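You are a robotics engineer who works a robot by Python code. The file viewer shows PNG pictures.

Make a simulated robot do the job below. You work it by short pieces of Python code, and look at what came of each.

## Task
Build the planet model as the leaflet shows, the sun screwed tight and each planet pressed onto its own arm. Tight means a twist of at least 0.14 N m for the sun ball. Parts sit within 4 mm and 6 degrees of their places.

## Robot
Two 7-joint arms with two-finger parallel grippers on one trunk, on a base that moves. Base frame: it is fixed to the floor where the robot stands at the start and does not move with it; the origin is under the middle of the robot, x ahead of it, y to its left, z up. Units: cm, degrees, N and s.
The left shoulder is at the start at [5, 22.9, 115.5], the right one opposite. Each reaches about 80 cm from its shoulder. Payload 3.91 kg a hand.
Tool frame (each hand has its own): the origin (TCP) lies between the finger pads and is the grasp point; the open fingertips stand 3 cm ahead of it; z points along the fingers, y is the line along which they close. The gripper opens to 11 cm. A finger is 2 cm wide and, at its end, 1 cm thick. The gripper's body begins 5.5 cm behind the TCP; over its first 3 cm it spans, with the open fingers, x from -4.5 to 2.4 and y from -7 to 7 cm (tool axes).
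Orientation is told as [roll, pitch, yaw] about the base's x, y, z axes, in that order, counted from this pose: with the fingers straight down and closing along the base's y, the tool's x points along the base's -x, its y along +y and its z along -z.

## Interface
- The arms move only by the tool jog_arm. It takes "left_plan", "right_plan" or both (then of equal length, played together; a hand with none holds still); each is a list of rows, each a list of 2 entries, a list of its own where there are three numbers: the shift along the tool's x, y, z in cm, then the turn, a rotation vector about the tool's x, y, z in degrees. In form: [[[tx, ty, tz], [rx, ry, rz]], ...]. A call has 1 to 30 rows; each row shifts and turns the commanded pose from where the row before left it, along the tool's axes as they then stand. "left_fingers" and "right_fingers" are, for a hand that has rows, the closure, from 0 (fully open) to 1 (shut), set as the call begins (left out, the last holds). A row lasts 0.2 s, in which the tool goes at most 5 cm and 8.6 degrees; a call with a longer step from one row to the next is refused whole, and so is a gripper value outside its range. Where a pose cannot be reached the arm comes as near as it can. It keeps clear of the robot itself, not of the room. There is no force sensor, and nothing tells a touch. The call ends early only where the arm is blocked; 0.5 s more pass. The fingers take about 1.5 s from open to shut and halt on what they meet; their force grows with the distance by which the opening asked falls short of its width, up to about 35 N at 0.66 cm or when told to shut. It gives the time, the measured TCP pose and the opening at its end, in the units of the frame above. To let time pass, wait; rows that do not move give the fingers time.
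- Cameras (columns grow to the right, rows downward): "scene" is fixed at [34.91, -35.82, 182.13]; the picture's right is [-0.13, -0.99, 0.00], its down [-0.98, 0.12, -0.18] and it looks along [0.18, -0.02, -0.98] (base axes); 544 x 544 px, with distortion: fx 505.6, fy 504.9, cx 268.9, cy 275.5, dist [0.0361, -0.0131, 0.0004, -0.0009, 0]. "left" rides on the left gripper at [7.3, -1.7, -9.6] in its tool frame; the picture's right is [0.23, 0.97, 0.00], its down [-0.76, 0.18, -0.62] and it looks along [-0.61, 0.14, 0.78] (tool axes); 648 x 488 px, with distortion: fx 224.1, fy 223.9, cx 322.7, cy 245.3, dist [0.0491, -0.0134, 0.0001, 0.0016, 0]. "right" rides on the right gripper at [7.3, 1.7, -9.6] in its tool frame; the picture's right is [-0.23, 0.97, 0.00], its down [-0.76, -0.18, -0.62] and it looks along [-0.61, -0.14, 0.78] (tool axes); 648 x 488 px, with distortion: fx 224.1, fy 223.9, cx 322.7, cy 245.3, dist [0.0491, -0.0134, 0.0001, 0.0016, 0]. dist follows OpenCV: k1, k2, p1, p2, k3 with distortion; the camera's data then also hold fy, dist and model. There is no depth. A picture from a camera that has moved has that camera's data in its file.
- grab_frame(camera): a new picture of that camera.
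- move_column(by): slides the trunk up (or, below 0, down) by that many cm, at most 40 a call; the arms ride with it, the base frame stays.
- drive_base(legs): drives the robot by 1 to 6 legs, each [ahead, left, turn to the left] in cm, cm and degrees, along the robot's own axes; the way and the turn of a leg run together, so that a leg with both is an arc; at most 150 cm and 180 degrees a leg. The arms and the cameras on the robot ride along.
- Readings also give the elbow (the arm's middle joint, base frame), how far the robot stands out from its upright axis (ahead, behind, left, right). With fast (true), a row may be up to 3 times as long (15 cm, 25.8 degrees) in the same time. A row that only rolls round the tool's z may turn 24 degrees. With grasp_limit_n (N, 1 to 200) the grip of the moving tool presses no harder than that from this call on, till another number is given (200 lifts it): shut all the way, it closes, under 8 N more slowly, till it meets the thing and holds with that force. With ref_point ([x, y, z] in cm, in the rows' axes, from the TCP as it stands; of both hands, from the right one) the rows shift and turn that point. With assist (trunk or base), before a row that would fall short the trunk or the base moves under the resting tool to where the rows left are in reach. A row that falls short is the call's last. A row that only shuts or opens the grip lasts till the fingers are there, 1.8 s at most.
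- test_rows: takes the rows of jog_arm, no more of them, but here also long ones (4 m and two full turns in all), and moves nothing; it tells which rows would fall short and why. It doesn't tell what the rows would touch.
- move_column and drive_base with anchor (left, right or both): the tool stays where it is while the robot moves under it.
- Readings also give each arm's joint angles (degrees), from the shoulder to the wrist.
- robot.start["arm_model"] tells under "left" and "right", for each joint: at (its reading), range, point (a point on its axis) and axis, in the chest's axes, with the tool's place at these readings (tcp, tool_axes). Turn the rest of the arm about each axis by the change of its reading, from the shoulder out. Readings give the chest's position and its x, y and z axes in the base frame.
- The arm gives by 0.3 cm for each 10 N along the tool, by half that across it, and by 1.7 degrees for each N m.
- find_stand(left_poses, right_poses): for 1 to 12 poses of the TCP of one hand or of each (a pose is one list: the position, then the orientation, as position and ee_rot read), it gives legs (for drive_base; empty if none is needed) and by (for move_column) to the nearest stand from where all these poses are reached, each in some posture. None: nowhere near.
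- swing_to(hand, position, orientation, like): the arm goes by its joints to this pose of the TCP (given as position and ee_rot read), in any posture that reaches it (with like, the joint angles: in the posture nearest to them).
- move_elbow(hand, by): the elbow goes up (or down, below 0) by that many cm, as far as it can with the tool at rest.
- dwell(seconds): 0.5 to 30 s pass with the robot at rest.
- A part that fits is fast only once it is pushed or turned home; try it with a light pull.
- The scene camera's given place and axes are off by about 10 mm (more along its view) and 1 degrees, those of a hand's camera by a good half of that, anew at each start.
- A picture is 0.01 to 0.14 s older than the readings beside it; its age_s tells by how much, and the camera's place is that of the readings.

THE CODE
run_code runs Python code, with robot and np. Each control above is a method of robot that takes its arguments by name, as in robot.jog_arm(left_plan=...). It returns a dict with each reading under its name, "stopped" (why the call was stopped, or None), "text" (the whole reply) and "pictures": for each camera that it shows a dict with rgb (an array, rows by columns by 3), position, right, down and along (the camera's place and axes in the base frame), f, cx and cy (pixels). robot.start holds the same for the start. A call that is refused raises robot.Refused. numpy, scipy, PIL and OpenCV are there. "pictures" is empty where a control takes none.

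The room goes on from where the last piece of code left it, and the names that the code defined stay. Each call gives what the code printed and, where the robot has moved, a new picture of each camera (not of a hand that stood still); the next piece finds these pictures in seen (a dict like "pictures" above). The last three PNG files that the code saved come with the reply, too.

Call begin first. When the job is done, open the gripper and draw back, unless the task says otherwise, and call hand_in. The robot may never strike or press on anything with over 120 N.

Request:
begin()

```text
The code runs in /workdir/runs/start0.
time_s: 0.0
left_position: [45.19, -0.35, 112.74]
left_ee_rot: [-0.1, 0.0, 0.0]
left_opening: 11.0
left_joint angles: [109.0, 11.1, -85.7, 80.3, -72.6, 100.7, -108.5]
left_elbow: [34.39, 26.99, 125.81]
right_position: [33.53, -34.45, 111.53]
right_ee_rot: [0.0, 0.0, -0.1]
right_opening: 11.02
right_joint angles: [-7.2, 113.8, 24.9, 119.4, -61.2, 92.2, -143.3]
right_elbow: [8.66, -51.14, 128.41]
trunk travel left (down, up): [-37.5, 12.8]
robot x, y, heading: [-0.47, -0.3, 0.1]
stands out: [49.7, 29.5, 32.9, 58.2]
chest position: [0.07, 0.06, 115.53]
chest axes: [[1.0, 0.0, 0.0], [0.0, 1.0, 0.0], [0.0, 0.0, 1.0]]
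at 0 s; pictures: scene, right, left
```

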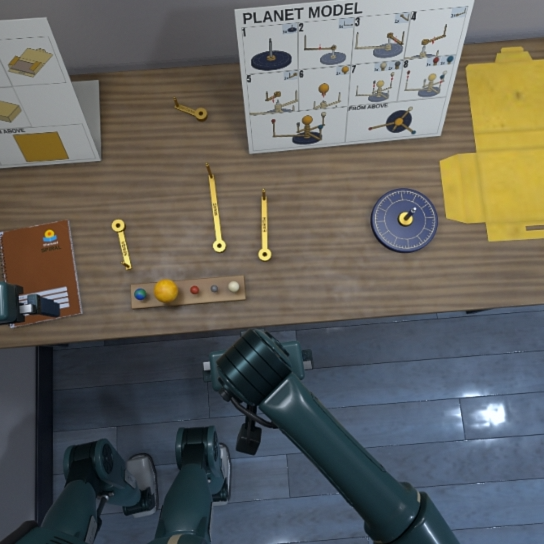

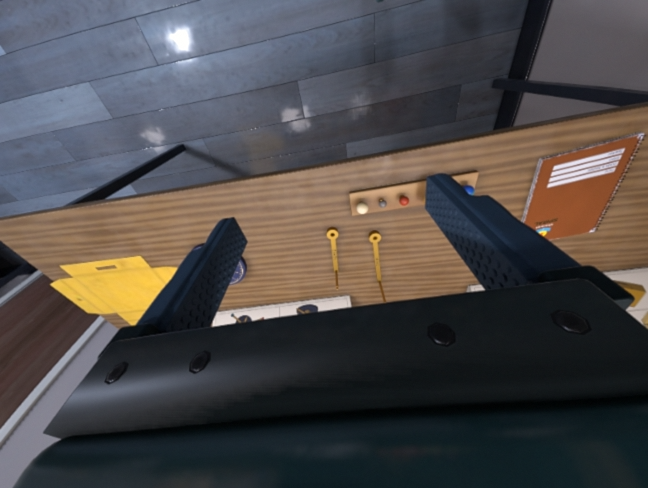

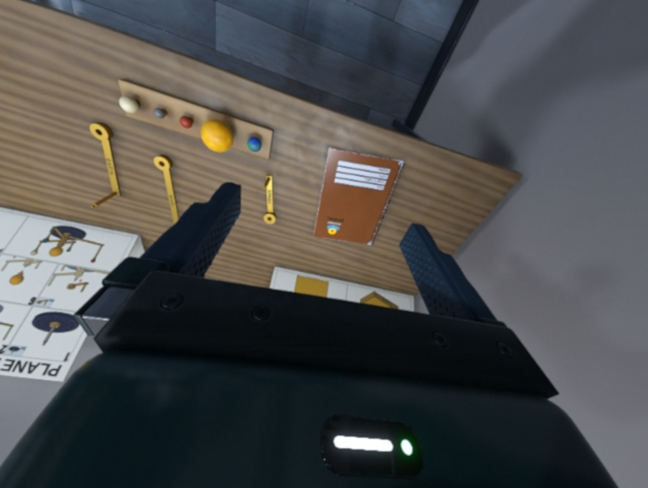

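```python
from PIL import Image
import cv2
print(robot.start.keys())
p=robot.start['pictures']
for k,v in p.items():
    print(k,{a:(b if a!='rgb' else b.shape) for a,b in v.items()})
print(robot.start['arm_model'])
im=Image.fromarray(p['scene']['rgb'])
im.crop((225,0,485,165)).resize((1560,990),Image.LANCZOS).save('leaf.png')
im.crop((90,80,460,330)).resize((1480,1000),Image.LANCZOS).save('parts.png')
```

```text
dict_keys(['stopped', 'text', 'time_s', 'left_position', 'left_ee_rot', 'left_opening', 'left_joint angles', 'left_elbow', 'right_position', 'right_ee_rot', 'right_opening', 'right_joint angles', 'right_elbow', 'trunk travel left (down, up)', 'robot x, y, heading', 'stands out', 'chest position', 'chest axes', 'pictures', 'arm_model'])
scene {'position': array([ 34.91, -35.82, 182.13]), 'right': array([-0.1268, -0.9919,  0.    ]), 'down': array([-0.9753,  0.1246, -0.1822]), 'along': array([ 0.1808, -0.0231, -0.9833]), 'f': 505.6, 'cx': 268.9, 'cy': 275.5, 'fy': 504.9, 'dist': array([ 0.0361, -0.0131,  0.0004, -0.0009,  0.    ]), 'model': 'radial', 'age_s': 0.097, 'rgb': (544, 544, 3)}
right {'position': array([ 26.18, -32.82, 121.23]), 'right': array([2.300e-01, 9.732e-01, 9.000e-04]), 'down': array([ 0.7617, -0.1806,  0.6222]), 'along': array([ 0.6057, -0.1423, -0.7828]), 'f': 224.1, 'cx': 322.7, 'cy': 245.3, 'fy': 223.9, 'dist': array([ 0.0491, -0.0134,  0.0001,  0.0016,  0.    ]), 'model': 'radial', 'age_s': 0.096, 'rgb': (488, 648, 3)}
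left {'position': array([ 37.88,  -2.01, 122.39]), 'right': array([-2.267e-01,  9.740e-01, -3.000e-04]), 'down': array([0.7616, 0.1774, 0.6232]), 'along': array([ 0.6071,  0.141 , -0.7821]), 'f': 224.1, 'cx': 322.7, 'cy': 245.3, 'fy': 223.9, 'dist': array([ 0.0491, -0.0134,  0.0001,  0.0016,  0.    ]), 'model': 'radial', 'age_s': 0.085, 'rgb': (488, 648, 3)}
{'left': {'at': [109.04, 11.14, -85.72, 80.3, -72.65, 100.66, -108.49], 'range': [[-66.0, 170.0], [-23.0, 147.0], [-147.0, 147.0], [2.0, 144.0], [-164.0, 164.0], [-115.0, 115.0], [-172.0, 172.0]], 'point': [[5.0, 16.46, 0.0], [5.0, 22.9, 0.0], [13.63, 24.7, 2.98], [34.07, 26.93, 10.19], [38.84, 18.7, 12.55], [45.2, -0.31, 16.34], [45.2, -0.32, 10.84]], 'axis': [[0.0, -1.0, 0.0], [-0.3262, 0.0, 0.9453], [-0.9275, -0.1932, -0.3201], [0.3389, -0.0732, -0.938], [-0.3118, 0.9319, -0.1854], [0.9483, 0.3173, -0.0001], [-0.0001, 0.0004, 1.0]], 'slides': [False, False, False, False, False, False, False], 'tcp': [45.2, -0.32, -2.66], 'tool_axes': [[-1.0, -0.0002, -0.0001], [-0.0002, 1.0, -0.0004], [0.0001, -0.0004, -1.0]]}, 'right': {'at': [-7.16, 113.85, 24.93, 119.37, -61.2, 92.19, -143.25], 'range': [[-66.0, 170.0], [-23.0, 147.0], [-147.0, 147.0], [2.0, 144.0], [-164.0, 164.0], [-115.0, 115.0], [-172.0, 172.0]], 'point': [[5.0, -16.46, 0.0], [5.0, -22.9, 0.0], [5.47, -31.41, 3.73], [8.46, -50.91, 12.97], [17.17, -46.61, 14.3], [33.51, -34.43, 15.08], [33.51, -34.43, 9.58]], 'axis': [[0.0, -1.0, 0.0], [-0.9922, 0.0, 0.1247], [0.0504, -0.9146, 0.4011], [-0.3149, 0.3666, 0.8755], [0.8012, 0.5971, 0.0381], [-0.5975, 0.8018, -0.0004], [0.0002, -0.0003, -1.0]], 'slides': [False, False, False, False, False, False, False], 'tcp': [33.52, -34.43, -3.92], 'tool_axes': [[-1.0, 0.001, -0.0002], [0.001, 1.0, -0.0003], [0.0002, -0.0003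, -1.0]]}}
at 0 s; pictures: leaf.png, parts.png
```

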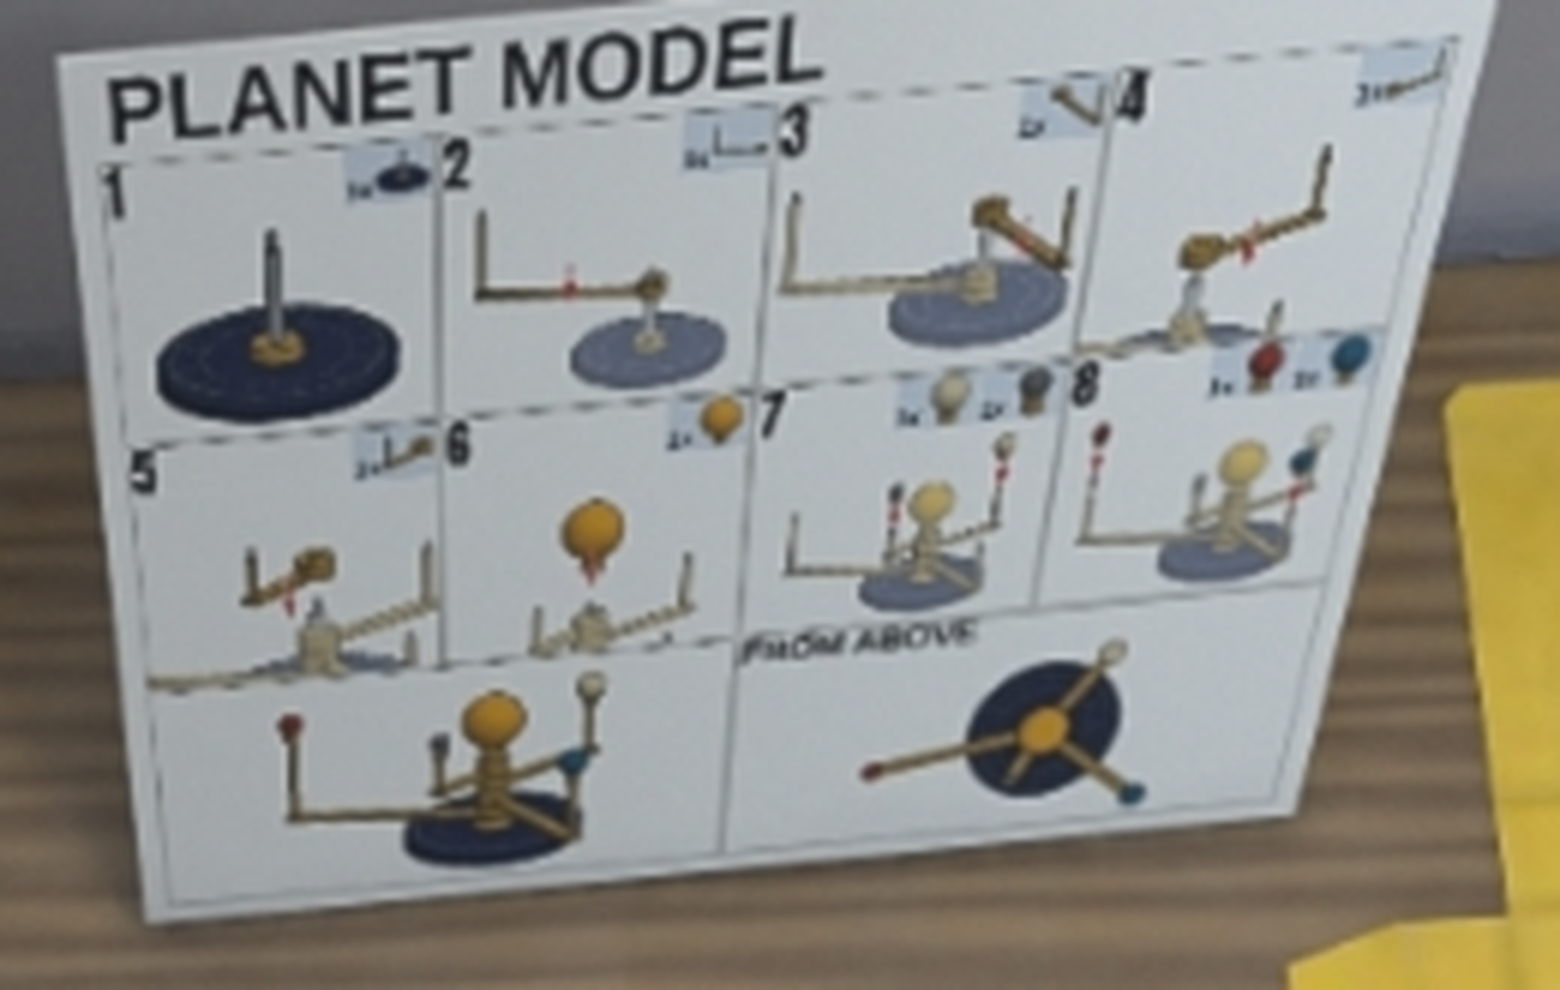

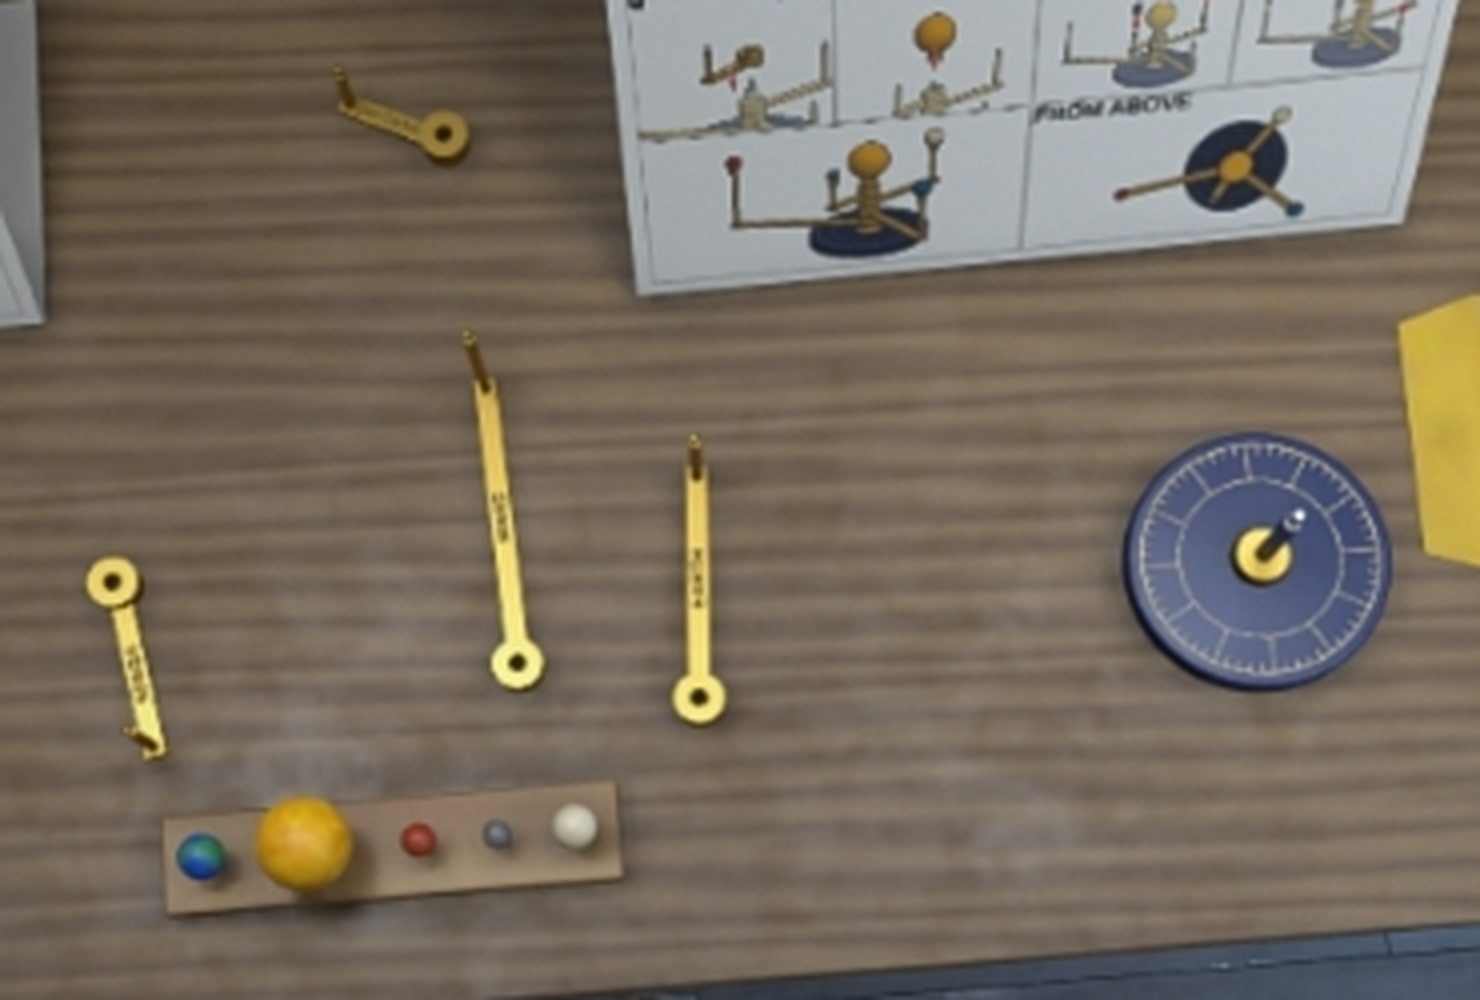

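```python
from scipy.spatial.transform import Rotation as Rot
from scipy.optimize import least_squares
import time, pickle
np.set_printoptions(precision=3, suppress=True, linewidth=160)
R0=np.diag([-1.,1,-1])
def Rof(rpy): return Rot.from_euler('xyz',rpy,degrees=True).as_matrix()@R0
def rpyof(R): return Rot.from_matrix(R@R0.T).as_euler('xyz',degrees=True)
def Kof(c): return np.array([[c['f'],0,c['cx']],[0,c['fy'],c['cy']],[0,0,1.]])
def camR(c): return np.array([c['right'],c['down'],c['along']]).T
def ray(c,uv):
    q=cv2.undistortPoints(np.array([[uv]],float),Kof(c),np.array(c['dist'],float))[0,0]
    d=camR(c)@np.array([q[0],q[1],1.]); return np.array(c['position'],float),d/np.linalg.norm(d)
def proj(c,P):
    P=np.atleast_2d(np.array(P,float)); Q=(P-c['position'])@camR(c)
    uv,_=cv2.projectPoints(Q,np.zeros(3),np.zeros(3),Kof(c),np.array(c['dist'],float))
    return uv[:,0,:].squeeze()
def onz(c,uv,z):
    o,d=ray(c,uv); return o+d*(z-o[2])/d[2]
def tri(obs):
    A=np.zeros((3,3));b=np.zeros(3);rs=[]
    for c,uv in obs:
        o,d=ray(c,uv);M=np.eye(3)-np.outer(d,d);A+=M;b+=M@o;rs.append((o,M))
    P=np.linalg.solve(A,b)
    return P,[round(float(np.linalg.norm(M@(P-o))),2) for o,M in rs]
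def crop(c,box,s,name,grid=False):
    im=Image.fromarray(c['rgb'] if isinstance(c,dict) else c).crop(box)
    im=im.resize((int(im.width*s),int(im.height*s)),Image.BICUBIC)
    a=np.array(im)
    if grid:
        g=grid
        for x in range((box[0]//g+1)*g,box[2],g):
            X=int((x-box[0]+.5)*s); cv2.line(a,(X,0),(X,8),(0,255,0),1); cv2.putText(a,str(x),(X-12,22),0,.45,(0,255,0),1)
        for y in range((box[1]//g+1)*g,box[3],g):
            Y=int((y-box[1]+.5)*s); cv2.line(a,(0,Y),(8,Y),(0,255,0),1); cv2.putText(a,str(y),(10,Y+4),0,.45,(0,255,0),1)
    Image.fromarray(a).save(name); return a
S0=robot.start['pictures']
s,l,r=S0['scene'],S0['left'],S0['right']
print('venus',tri([(s,(233.5,286.5)),(l,(128,104)),(r,(362,208))]))
print('mars',tri([(s,(194.5,290)),(l,(186,122)),(r,(404,201))]))
print('merc',tri([(s,(214,288.5)),(l,(160,113)),(r,(382.5,203))]))
print('sun',tri([(s,(166,291)),(l,(217,135))]))
print('earth',tri([(s,(140,294)),(l,(254,144))]))
print('earth hub',tri([(s,(264.5,254)),(l,(99,130)),(r,(333,234))]))
print('mars hub',tri([(s,(219,245.5)),(l,(162,162)),(r,(375,238))]))
print('venus hub',tri([(s,(118,225.5)),(l,(269.5,218))]))
print('book corner',tri([(s,(82,313)),(l,(329,147)),(r,(539,157))]))
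print('book corner',tri([(s,(69,220)),(l,(314,236))]))
```

```text
venus (array([ 51.054, -30.599,  79.658]), [1.33, 0.98, 0.66])
mars (array([ 51.472, -22.318,  79.533]), [1.29, 0.85, 0.82])
merc (array([ 51.29 , -26.4  ,  79.003]), [1.32, 0.91, 0.78])
sun (array([ 52.199, -17.306,  80.224]), [0.93, 0.93])
earth (array([ 52.723, -11.569,  78.143]), [0.85, 0.85])
earth hub (array([ 57.381, -37.965,  77.749]), [1.4, 1.24, 0.49])
mars hub (array([ 60.594, -28.507,  77.912]), [1.21, 1.13, 0.56])
venus hub (array([69.015, -7.717, 76.161]), [0.54, 0.54])
book corner (array([49.856,  1.885, 77.383]), [1.63, 0.45, 1.29])
book corner (array([72.665,  3.69 , 74.278]), [0.01, 0.01])
at 0 s; pictures: none, as the robot has not moved
```

```python
for n,uv,z in [('base',(404.5,220),77),('leafBL',(249,153),75.5),('leafBR',(441,135.5),75.5),('merc hub',(201,113.5),76.5),('edgeL',(5,347),75.5),('edgeR',(540,305),75.5),('card',(440,161),75.5),('card2',(447,218),75.5)]:
    print(n,onz(s,uv,z))
ST=dict(robot.start)
def upd(res):
    global ST
    for k,v in res.items():
        if k!='pictures': ST[k]=v
    if res.get('stopped'): print('STOPPED:',res['stopped'])
    return res
def pose(h): return np.array(ST[h+'_position'],float),Rof(ST[h+'_ee_rot'])
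def show():
    for h in('left','right'): print(h,ST[h+'_position'],ST[h+'_ee_rot'],'open',ST[h+'_opening'],'q',ST[h+'_joint angles'],'elb',ST[h+'_elbow'])
    print('t',ST['time_s'],'robot',ST['robot x, y, heading'],'chest',ST['chest position'])
res=upd(robot.drive_base(legs=[[0,-45,0],[15,0,0]]))
print(res['text'])
```

```text
base [ 62.614 -68.805  77.   ]
leafBL [ 82.817 -37.451  75.5  ]
leafBR [ 81.407 -80.778  75.5  ]
merc hub [ 93.08  -27.869  76.5  ]
edgeL [46.503 17.721 75.5  ]
edgeR [ 41.019 -94.143  75.5  ]
card [ 75.456 -79.443  75.5  ]
card2 [ 62.268 -78.51   75.5  ]
time_s: 5.8
left_position: [60.1, -46.38, 112.84]
left_ee_rot: [0.0, 0.1, -0.3]
left_opening: 11.0
left_joint angles: [109.0, 11.1, -85.7, 80.3, -72.6, 100.7, -108.5]
left_elbow: [49.03, -18.99, 125.79]
right_position: [48.12, -80.45, 111.53]
right_ee_rot: [0.1, 0.0, -0.4]
right_opening: 11.02
right_joint angles: [-7.2, 113.9, 24.9, 119.4, -61.2, 92.2, -143.2]
right_elbow: [22.89, -96.83, 128.49]
trunk travel left (down, up): [-37.5, 12.8]
robot x, y, heading: [14.71, -45.88, -0.2]
stands out: [49.7, 29.5, 32.9, 58.2]
chest position: [14.88, -45.65, 115.5]
chest axes: [[1.0, -0.0053, -0.0004], [0.0053, 1.0, 0.0], [0.0004, 0.0, 1.0]]
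at 6 s; pictures: scene, right, left
```

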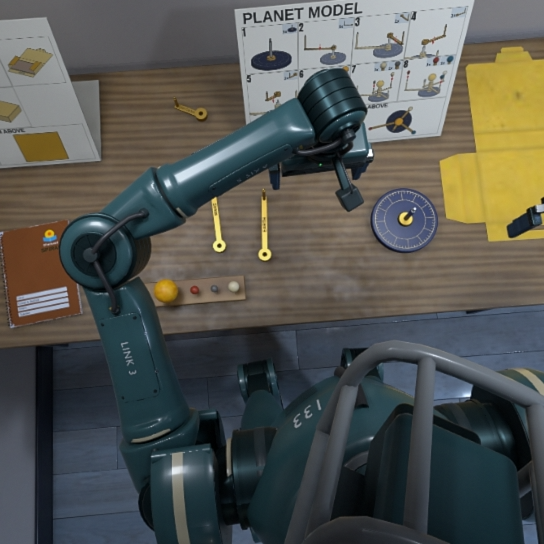

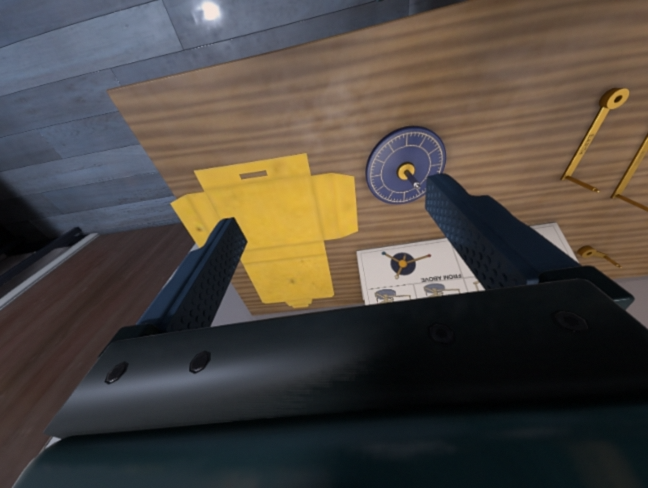

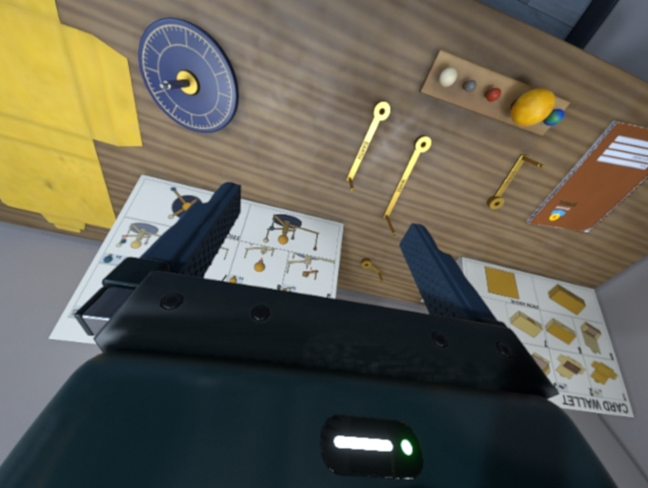

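```python
SH={'left':'left','right':'right'}
def rows_to(p0,Ra,p1,Rb,step=4.0,rstep=8.0,nmin=1):
    rv=Rot.from_matrix(Ra.T@Rb).as_rotvec(degrees=True)
    n=int(max(nmin,np.ceil(np.linalg.norm(p1-p0)/step),np.ceil(np.linalg.norm(rv)/rstep)))
    rows=[];R=Ra.copy();d=(p1-p0)/n
    for i in range(n):
        rows.append([[float(x) for x in R.T@d],[float(x) for x in rv/n]])
        R=R@Rot.from_rotvec(rv/n,degrees=True).as_matrix()
    return rows
def asR(o,h):
    if o is None: return pose(h)[1]
    o=np.array(o,float)
    return o if o.shape==(3,3) else Rof(o)
def tst(h,p,o=None):
    p0,Ra=pose(h); rows=rows_to(p0,Ra,np.array(p,float),asR(o,h))
    return robot.test_rows(**{h+'_plan':rows[:30]})['text']
LAST={}
def mv(h,p=None,o=None,f=None,step=4.0,rstep=8.0,nmin=1,quiet=False,**kw):
    p0,Ra=pose(h); p=p0 if p is None else np.array(p,float); Rb=asR(o,h)
    rows=rows_to(p0,Ra,p,Rb,step,rstep,nmin)
    for i in range(0,len(rows),30):
        a={h+'_plan':rows[i:i+30]}
        if f is not None: a[h+'_fingers']=f
        res=upd(robot.jog_arm(**a,**kw))
        if res.get('stopped'): break
    p1,R1=pose(h)
    LAST.update(res.get('pictures',{}))
    if not quiet: print(h,'at',p1,ST[h+'_ee_rot'],'err',p1-p,'rot err',round(float(np.degrees(Rot.from_matrix(R1.T@Rb).magnitude())),2),'open',ST[h+'_opening'])
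    return res
VIEWS=[]
def grab(cam,tag=''):
    res=robot.grab_frame(camera=cam); c=dict(res['pictures'][cam])
    for k,v in res.items():
        if k not in('pictures','text','stopped'): ST[k]=v
    if cam!='scene':
        c['tcp'],c['R']=pose(cam)
    c['cam']=cam;c['tag']=tag;c['id']=len(VIEWS);VIEWS.append(c);return c
for z in (85,90,95,100,105): print(z,onz(s,(235,9),z))
a=grab('left','a');b=grab('right','b')
print(robot.grab_frame(camera='left').keys())
print(tst('left',[60,-55,112],[0,-45,0]))
print(tst('right',[65,-65,112],[0,-45,0]))
```

```text
85 [111.442 -38.295  85.   ]
90 [107.502 -38.168  90.   ]
95 [103.562 -38.04   95.   ]
100 [ 99.623 -37.913 100.   ]
105 [ 95.683 -37.786 105.   ]
dict_keys(['stopped', 'text', 'taken', 'pictures'])
every row is in reach
every row is in reach
at 6 s; pictures: scene
```

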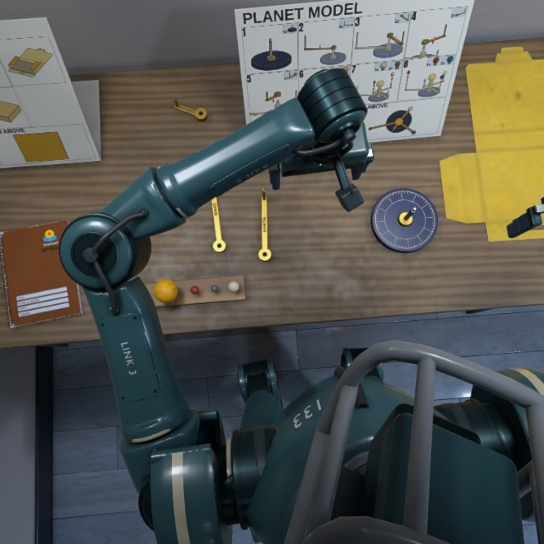

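```python
mv('left',[56,-24,108],[0,0,0]); a=grab('left','rack')
print(tst('right',[78,-62,104],[0,-42,0]))
mv('right',[78,-62,104],[0,-42,0]); b=grab('right','leaf'); show()
def up(c,s=2.5,name='up.png',box=None):
    rgb=c['rgb'] if box is None else c['rgb'][box[1]:box[3],box[0]:box[2]]
    im=Image.fromarray(rgb[::-1,::-1]); im.resize((int(im.width*s),int(im.height*s)),Image.LANCZOS).save(name)
up(b,2.5,'leaf.png',(0,0,648,330))
```

```text
left at [ 55.84 -23.94 108.05] [-0.2, 0.0, -0.5] err [-0.16  0.06  0.05] rot err 0.54 open 11.0
right hand would fall short: row 9 (row 9: joint 1, 2 at its end (1 is at the shoulder); short by 1.6 cm and 2.0 degrees; another posture of the arm reaches the last pose; with assist the robot looks for a place from which the rows are in reach)
right at [ 76.86 -62.71 104.47] [0.1, -40.3, 0.0] err [-1.14 -0.71  0.47] rot err 1.7 open 11.02
left [55.92, -23.97, 108.14] [0.0, 0.0, -0.3] open 11.0 q [103.9, 53.1, -85.5, 111.3, -76.3, 101.4, -120.1] elb [39.73, 0.51, 120.6]
right [76.86, -62.71, 104.47] [0.1, -40.3, 0.0] open 11.02 q [-66.4, 146.8, 62.2, 91.7, -108.1, 54.3, -112.4] elb [44.61, -84.27, 126.0]
t 9.7 robot [14.76, -45.88, -0.2] chest [14.93, -45.84, 115.76]
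at 10 s; pictures: scene, right, left, leaf.png
```

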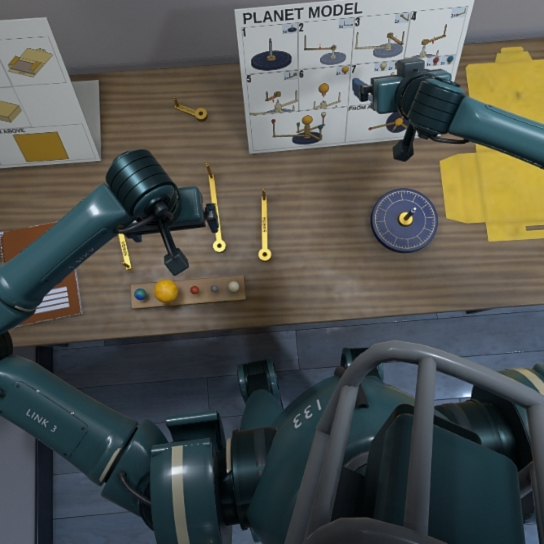

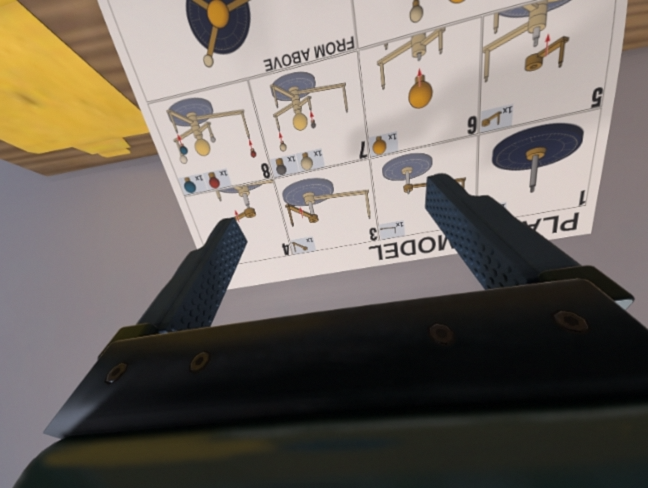

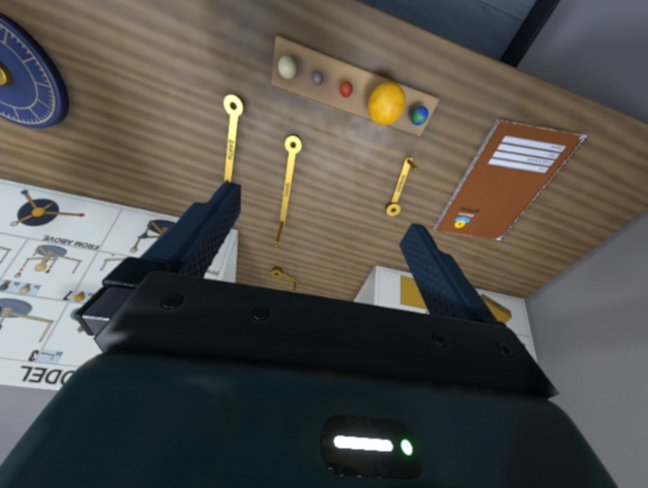

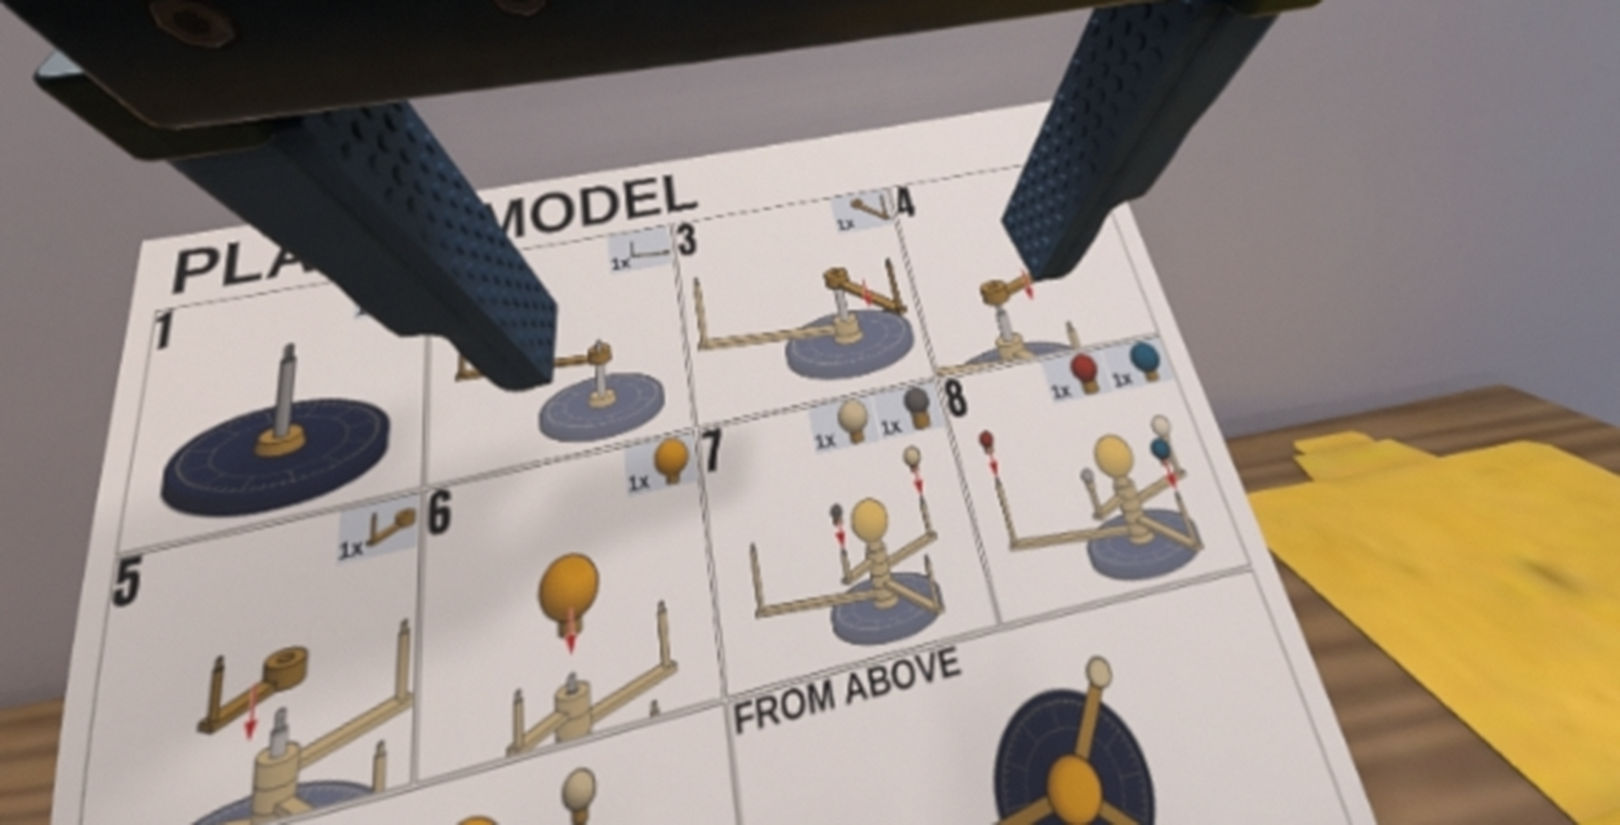

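```python
AM=robot.start['arm_model']
def fk(h,q,chest=None,full=False):
    m=AM[h]; T=np.eye(4); pts=[]
    for i in range(7):
        ax=np.array(m['axis'][i]);ax/=np.linalg.norm(ax);pt=np.array(m['point'][i])
        pts.append(T[:3,:3]@pt+T[:3,3])
        R=Rot.from_rotvec(ax*np.radians(q[i]-m['at'][i])).as_matrix()
        A=np.eye(4);A[:3,:3]=R;A[:3,3]=pt-R@pt;T=T@A
    p=T[:3,:3]@np.array(m['tcp'])+T[:3,3];R=T[:3,:3]@np.array(m['tool_axes']).T
    cp,cR=(np.array(ST['chest position']),np.array(ST['chest axes']).T) if chest is None else chest
    if full: return cp+cR@p,cR@R,[cp+cR@x for x in pts]
    return cp+cR@p,cR@R
def ik(h,p,R,q0,chest=None,w=0.002):
    lo,hi=np.array(AM[h]['range']).T; mid=(lo+hi)/2;half=(hi-lo)/2
    def f(q):
        a,B=fk(h,q,chest); return np.r_[(a-p),Rot.from_matrix(B.T@R).as_rotvec(degrees=True)*.3,.3*((q-mid)/half)**3,w*(q-q0)]
    r=least_squares(f,np.clip(q0,lo+1,hi-1),bounds=(lo,hi))
    return r.x,np.linalg.norm(r.fun[:6]),np.min(np.minimum(r.x-lo,hi-r.x))
def postures(h,p,o,n=14,chest=None):
    lo,hi=np.array(AM[h]['range']).T;out=[];rng=np.random.default_rng(0);R=asR(o,h)
    for i in range(n):
        q,e,m=ik(h,np.array(p,float),R,lo+(hi-lo)*rng.random(7),chest,w=0)
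        if e<.3 and not any(np.abs(q-x[0]).max()<15 for x in out): out.append((q,e,m,fk(h,q,chest,True)[2][3]))
    for q,e,m,el in out: print(np.round(q),'err %.2f margin %.0f'%(e,m),'elbow',np.round(el))
    return out
for h in('left','right'):
    a_,B=fk(h,ST[h+'_joint angles']);print(a_-pose(h)[0],rpyof(B))
postures('right',[70,-64,100],[0,-15,0]);print()
postures('right',[60,-68,88],[0,0,0]);print()
postures('right',[60,-40,80],[0,0,0]);
```

```text
[0.084 0.021 0.027] [ 0.017  0.017 -0.311]
[ 0.073 -0.085  0.091] [  0.284 -40.226  -0.077]
[  99.   38.  -99.   91.  -95.   78. -126.] err 0.00 margin 37 elbow [ 45. -86. 120.]
[ 96.  38. -93.  91.  82. -81.  53.] err 0.00 margin 34 elbow [ 45. -87. 118.]

[  84.   49.  -98.  103.  -97.   78. -125.] err 0.00 margin 37 elbow [ 41. -91. 113.]
[ 80.  49. -93. 103.  81. -81.  55.] err 0.00 margin 34 elbow [ 41. -91. 112.]

[ 70.   1. -94.  70.  72. -80.  72.] err 0.00 margin 24 elbow [ 49. -67. 105.]
[  74.    0. -101.   70. -102.   75. -107.] err 0.00 margin 23 elbow [ 50. -67. 107.]
at 10 s; pictures: none, as the robot has not moved
```

```python
mv('right',[55,-78,116],[0,-10,0])
q,e,m=ik('right',np.array([55,-78,116.]),Rof([0,-10,0]),np.array([99,38,-99,91,-95,78,-126.]));print(q,e,m)
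q0=np.array(ST['right_joint angles'])
for t in np.linspace(0,1,11):
    a_,B,pts=fk('right',q0+(q-q0)*t,full=True);print(np.round(a_),np.round(pts[3]))
```

```text
right at [ 54.79 -77.8  115.93] [-0.1, -10.3, 0.0] err [-0.21  0.2  -0.07] rot err 0.32 open 11.02
[ 124.523   67.156  -94.296  109.437  -74.646  103.95  -136.465] 0.004564730329820007 11.05032301045668
[ 55. -78. 116.] [ 29. -96. 127.]
[ 53. -83. 117.] [ 25. -97. 126.]
[ 51. -86. 116.] [ 22. -98. 125.]
[ 50. -88. 115.] [ 20. -99. 122.]
[ 50. -89. 113.] [  20. -100.  119.]
[ 51. -88. 112.] [  21. -100.  117.]
[ 52. -86. 112.] [  23. -100.  115.]
[ 53. -83. 112.] [ 26. -99. 115.]
[ 54. -81. 113.] [ 28. -99. 117.]
[ 55. -79. 114.] [ 30. -98. 119.]
[ 55. -78. 116.] [ 31. -97. 123.]
at 12 s; pictures: scene, right
```

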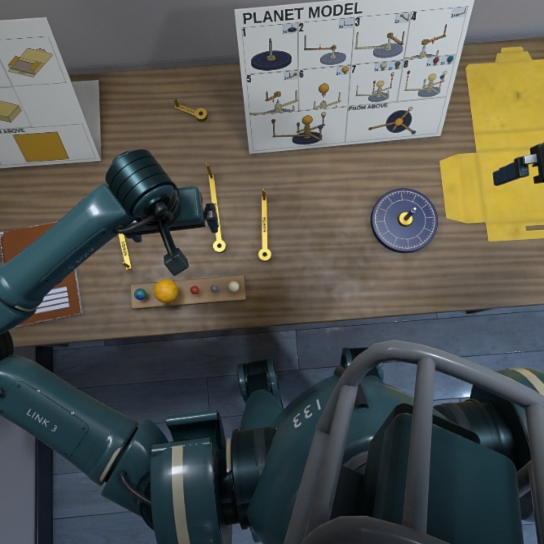

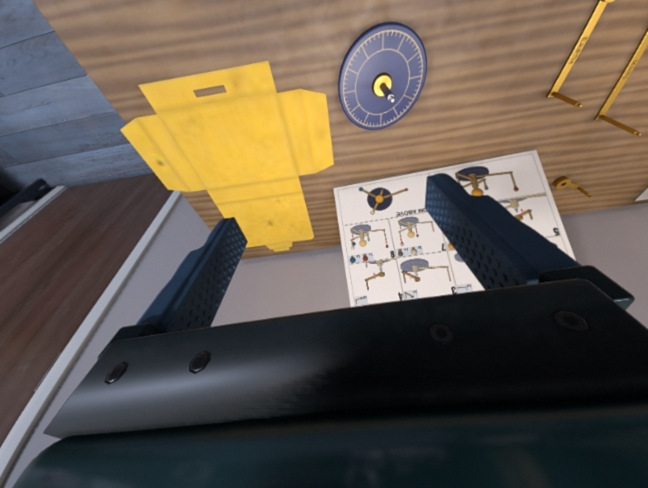

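```python
grab('right','cal')
res=upd(robot.swing_to(hand='right',position=[55,-78,114],orientation=[0,-10,0],like=[float(x) for x in q]));show()
grab('right','cal')
print(tst('right',[72,-62,98],[0,-18,0]))
mv('right',[72,-62,98],[0,-18,0]); b=grab('right','leaf2'); show()
up(b,2.5,'leaf.png',(0,0,648,330))
```

```text
left [55.95, -23.97, 108.13] [0.0, 0.0, -0.3] open 11.0 q [104.4, 53.2, -86.3, 111.4, -76.2, 100.8, -120.1] elb [39.64, 0.51, 120.81]
right [54.99, -78.06, 114.03] [0.0, -9.8, 0.0] open 11.02 q [116.7, 68.8, -88.7, 112.1, -77.7, 103.3, -135.4] elb [31.09, -96.67, 121.33]
t 17.7 robot [14.74, -45.59, -0.3] chest [14.91, -45.76, 115.81]
every row is in reach
right at [ 72.23 -61.82  97.85] [-0.2, -18.3, 0.3] err [ 0.23  0.18 -0.15] rot err 0.43 open 11.02
left [55.96, -23.99, 108.14] [0.0, 0.0, -0.3] open 11.0 q [104.7, 53.0, -86.2, 111.2, -75.9, 101.2, -120.2] elb [39.51, 0.45, 120.85]
right [72.23, -61.82, 97.85] [-0.2, -18.3, 0.3] open 11.02 q [96.7, 33.4, -99.0, 86.9, -99.1, 74.4, -125.1] elb [46.44, -84.16, 118.37]
t 19.9 robot [14.74, -45.59, -0.3] chest [14.8, -45.9, 115.52]
at 20 s; pictures: scene, right, leaf.png
```

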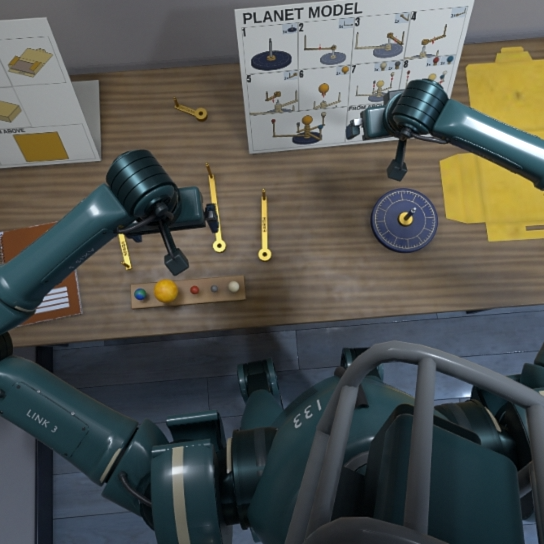

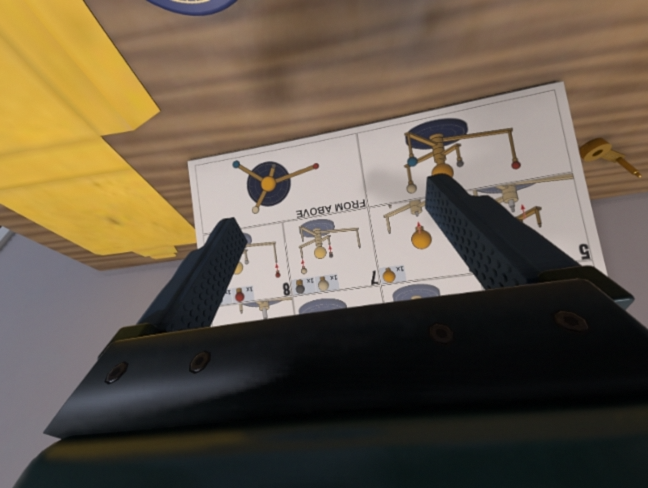

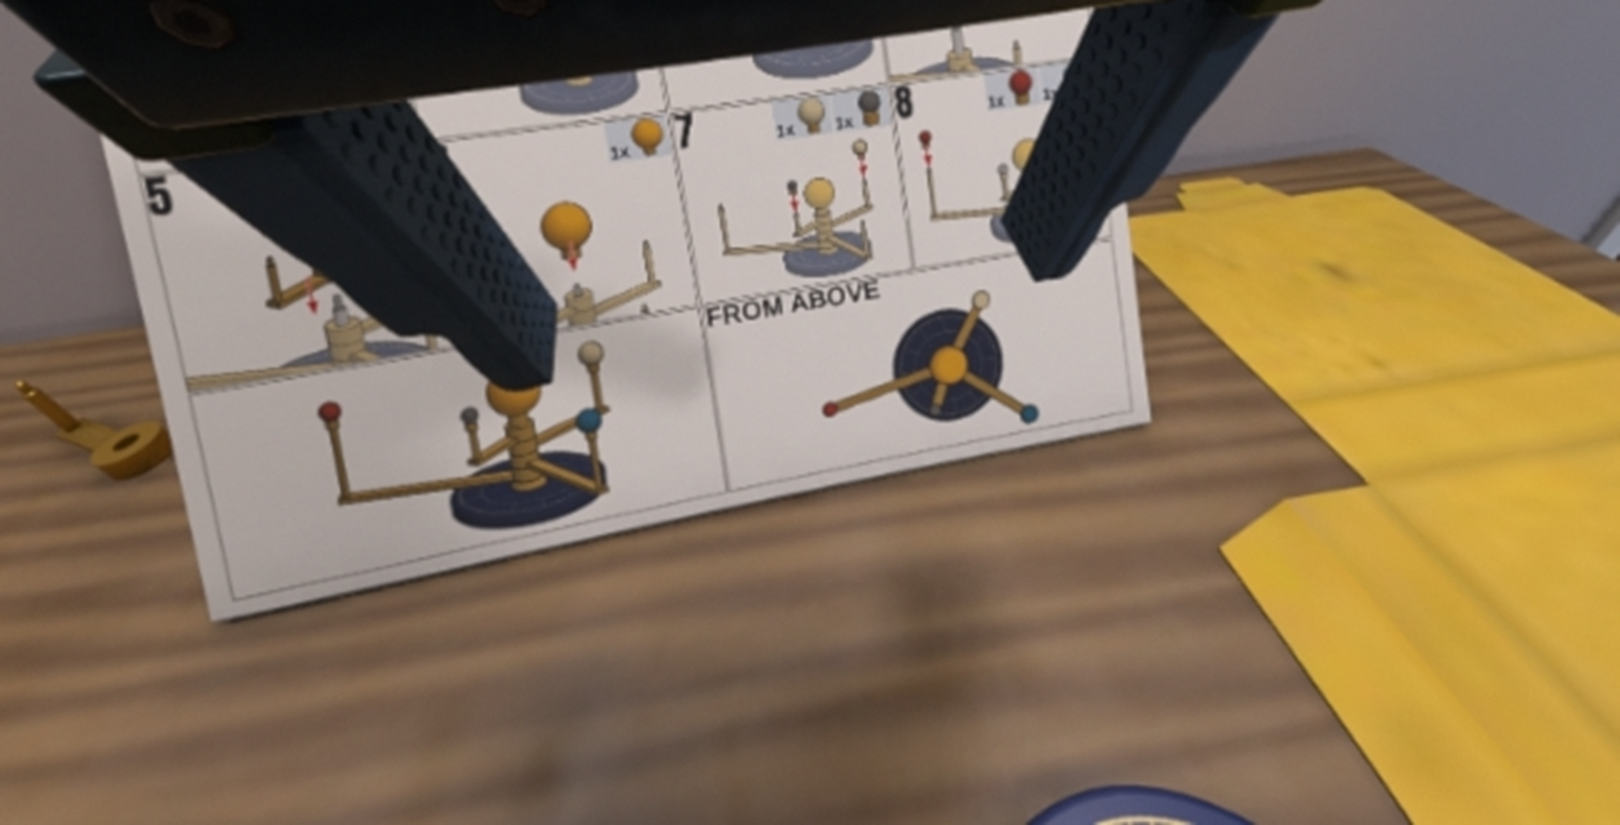

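```python
def settle(): 
    return upd(robot.dwell(seconds=0.5))
for p_,o_ in [([70,-64,95],[0,-5,0]),([66,-68,97],[0,5,25]),([66,-60,97],[0,0,-30]),([68,-58,100],[-15,-10,-10]),([64,-72,100],[15,-10,10]),([62,-68,94],[0,5,0])]:
    t=tst('right',p_,o_)
    if 'every row' not in t: print(t); continue
    mv('right',p_,o_); a0=pose('right'); settle(); print('   after settle',pose('right')[0]-a0[0],ST['right_ee_rot']); c=grab('right','cal'); print('   cam in tool',c['R'].T@(c['position']-c['tcp']))
def sheet(cs,name,cols=3,h=330):
    ims=[c['rgb'][:h] for c in cs]
    while len(ims)%cols: ims.append(ims[0]*0)
    Image.fromarray(np.vstack([np.hstack(ims[i:i+cols]) for i in range(0,len(ims),cols)])).save(name)
sheet(VIEWS[-6:],'sheet.png')
```

```text
right at [ 69.85 -64.05  95.22] [0.3, -4.9, -0.2] err [-0.15 -0.05  0.22] rot err 0.36 open 11.02
   after settle [0.02 0.01 0.03] [0.3, -5.0, -0.3]
   cam in tool [ 7.391  1.567 -9.573]
right at [ 65.93 -68.15  96.9 ] [0.0, 5.2, 25.1] err [-0.07 -0.15 -0.1 ] rot err 0.22 open 11.02
   after settle [ 0.02  0.05 -0.02] [0.0, 5.3, 24.8]
   cam in tool [ 7.275  1.742 -9.74 ]
right at [ 66.1  -59.8   96.92] [0.1, -0.2, -29.8] err [ 0.1   0.2  -0.08] rot err 0.3 open 11.02
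   after settle [ 0.   -0.04 -0.01] [0.1, 0.0, -29.7]
   cam in tool [ 7.203  1.503 -9.667]
right at [ 67.87 -58.06 100.06] [-15.3, -10.1, -9.8] err [-0.13 -0.06  0.06] rot err 0.35 open 11.02
   after settle [-0.01  0.   -0.02] [-15.2, -10.3, -10.0]
   cam in tool [ 7.304  1.596 -9.677]
right at [ 63.91 -72.07 100.21] [15.4, -10.2, 10.0] err [-0.09 -0.07  0.21] rot err 0.45 open 11.02
   after settle [ 0.03 -0.01 -0.01] [15.3, -10.1, 9.9]
   cam in tool [ 7.315  1.701 -9.531]
right at [ 61.99 -67.96  93.79] [-0.2, 5.1, 0.1] err [-0.01  0.04 -0.21] rot err 0.25 open 11.02
   after settle [0.07 0.04 0.09] [-0.2, 5.1, 0.1]
   cam in tool [ 7.259  1.627 -9.719]
at 30 s; pictures: scene, right, sheet.png
```

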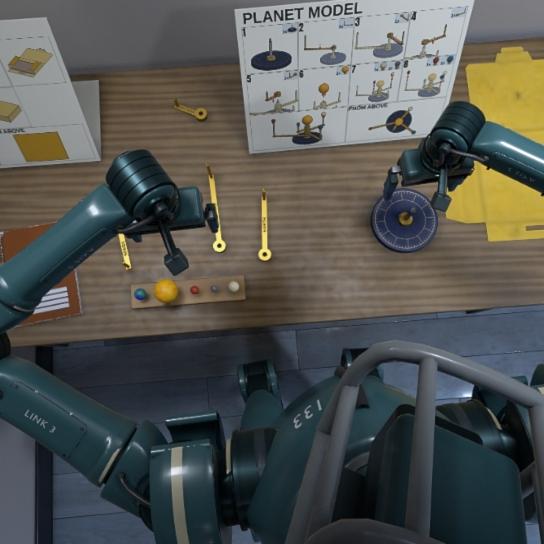

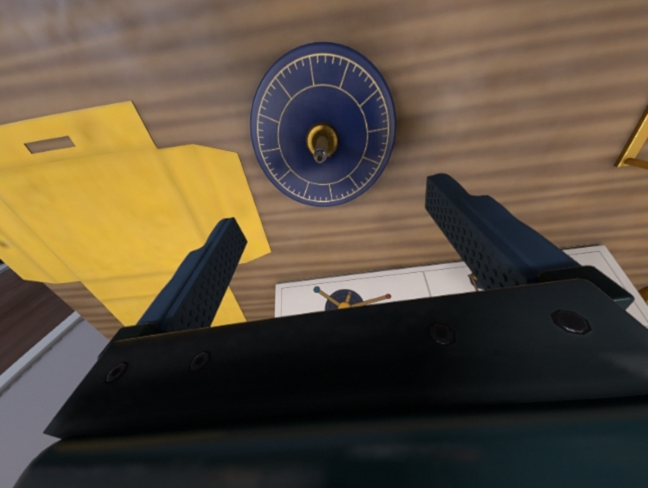

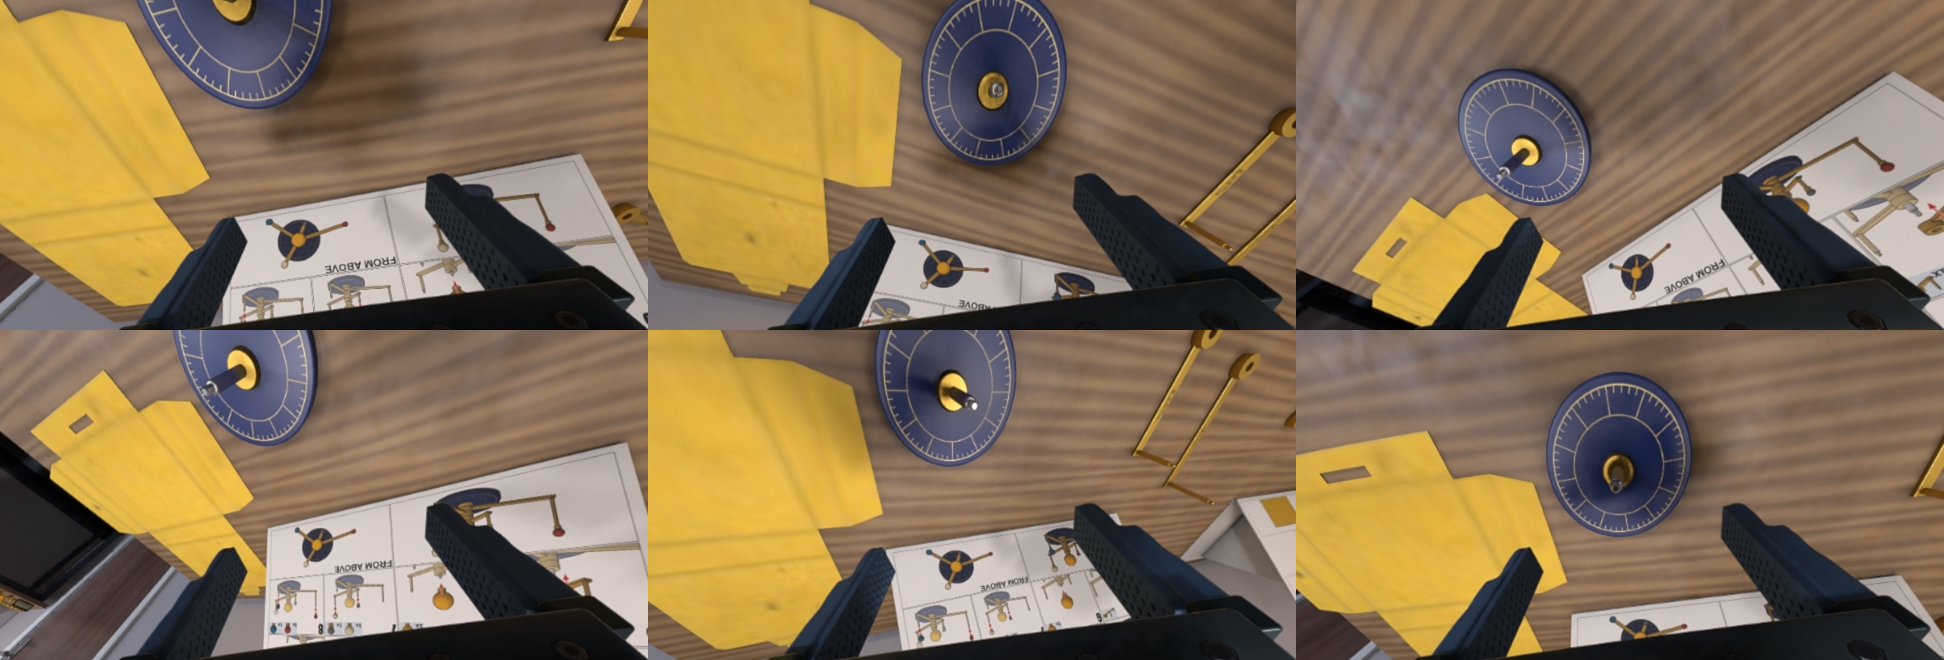

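```python
mv('right',[52,-88,100],[0,0,0]);grab('right','cal')
n0=len(VIEWS)
for p_,o_ in [([64,-48,98],[0,-5,0]),([64,-56,96],[0,0,-30]),([60,-60,95],[-15,0,-45]),([68,-50,98],[-10,-20,-10]),([66,-42,94],[10,-5,20]),([60,-36,92],[0,5,0]),([58,-24,92],[0,5,-20]),([66,-14,92],[0,0,15]),([72,-26,94],[0,-15,0])]:
    t=tst('left',p_,o_)
    if 'every row' not in t: print(t); continue
    mv('left',p_,o_); settle(); c=grab('left','cal')
sheet(VIEWS[n0:],'sheet.png'); show()
```

```text
right at [ 51.89 -87.93 100.23] [0.0, 0.0, -0.4] err [-0.11  0.07  0.23] rot err 0.4 open 11.02
left at [ 64.21 -47.9   97.77] [0.1, -5.0, 0.3] err [ 0.21  0.1  -0.23] rot err 0.32 open 11.0
left at [ 63.88 -55.9   96.05] [0.1, -0.1, -30.1] err [-0.12  0.1   0.05] rot err 0.17 open 11.0
left at [ 60.26 -60.22  94.94] [-15.0, -0.2, -44.8] err [ 0.26 -0.22 -0.06] rot err 0.28 open 11.0
left at [ 67.98 -49.9   98.07] [-10.4, -19.8, -10.2] err [-0.02  0.1   0.07] rot err 0.54 open 11.0
left at [ 65.91 -42.18  94.14] [10.2, -4.9, 19.9] err [-0.09 -0.18  0.14] rot err 0.24 open 11.0
left at [ 60.06 -35.96  92.07] [0.1, 4.6, 0.0] err [0.06 0.04 0.07] rot err 0.41 open 11.0
left at [ 57.98 -23.71  91.8 ] [-0.4, 4.6, -19.9] err [-0.02  0.29 -0.2 ] rot err 0.58 open 11.0
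left at [ 65.92 -14.25  91.98] [0.1, 0.0, 15.0] err [-0.08 -0.25 -0.02] rot err 0.1 open 11.0
left at [ 71.96 -26.06  94.2 ] [0.2, -14.9, 0.0] err [-0.04 -0.06  0.2 ] rot err 0.22 open 11.0
left [71.97, -26.04, 94.21] [0.2, -14.9, 0.0] open 11.0 q [87.7, 38.8, -92.7, 86.0, -102.9, 75.9, -130.5] elb [45.53, -5.31, 114.99]
right [51.86, -87.92, 100.22] [0.0, -0.1, -0.2] open 11.02 q [98.2, 85.0, -92.6, 111.7, -87.3, 94.9, -153.2] elb [24.19, -99.56, 116.55]
t 49.3 robot [14.74, -45.59, -0.3] chest [15.13, -45.72, 115.91]
at 49 s; pictures: scene, right, left, sheet.png
```

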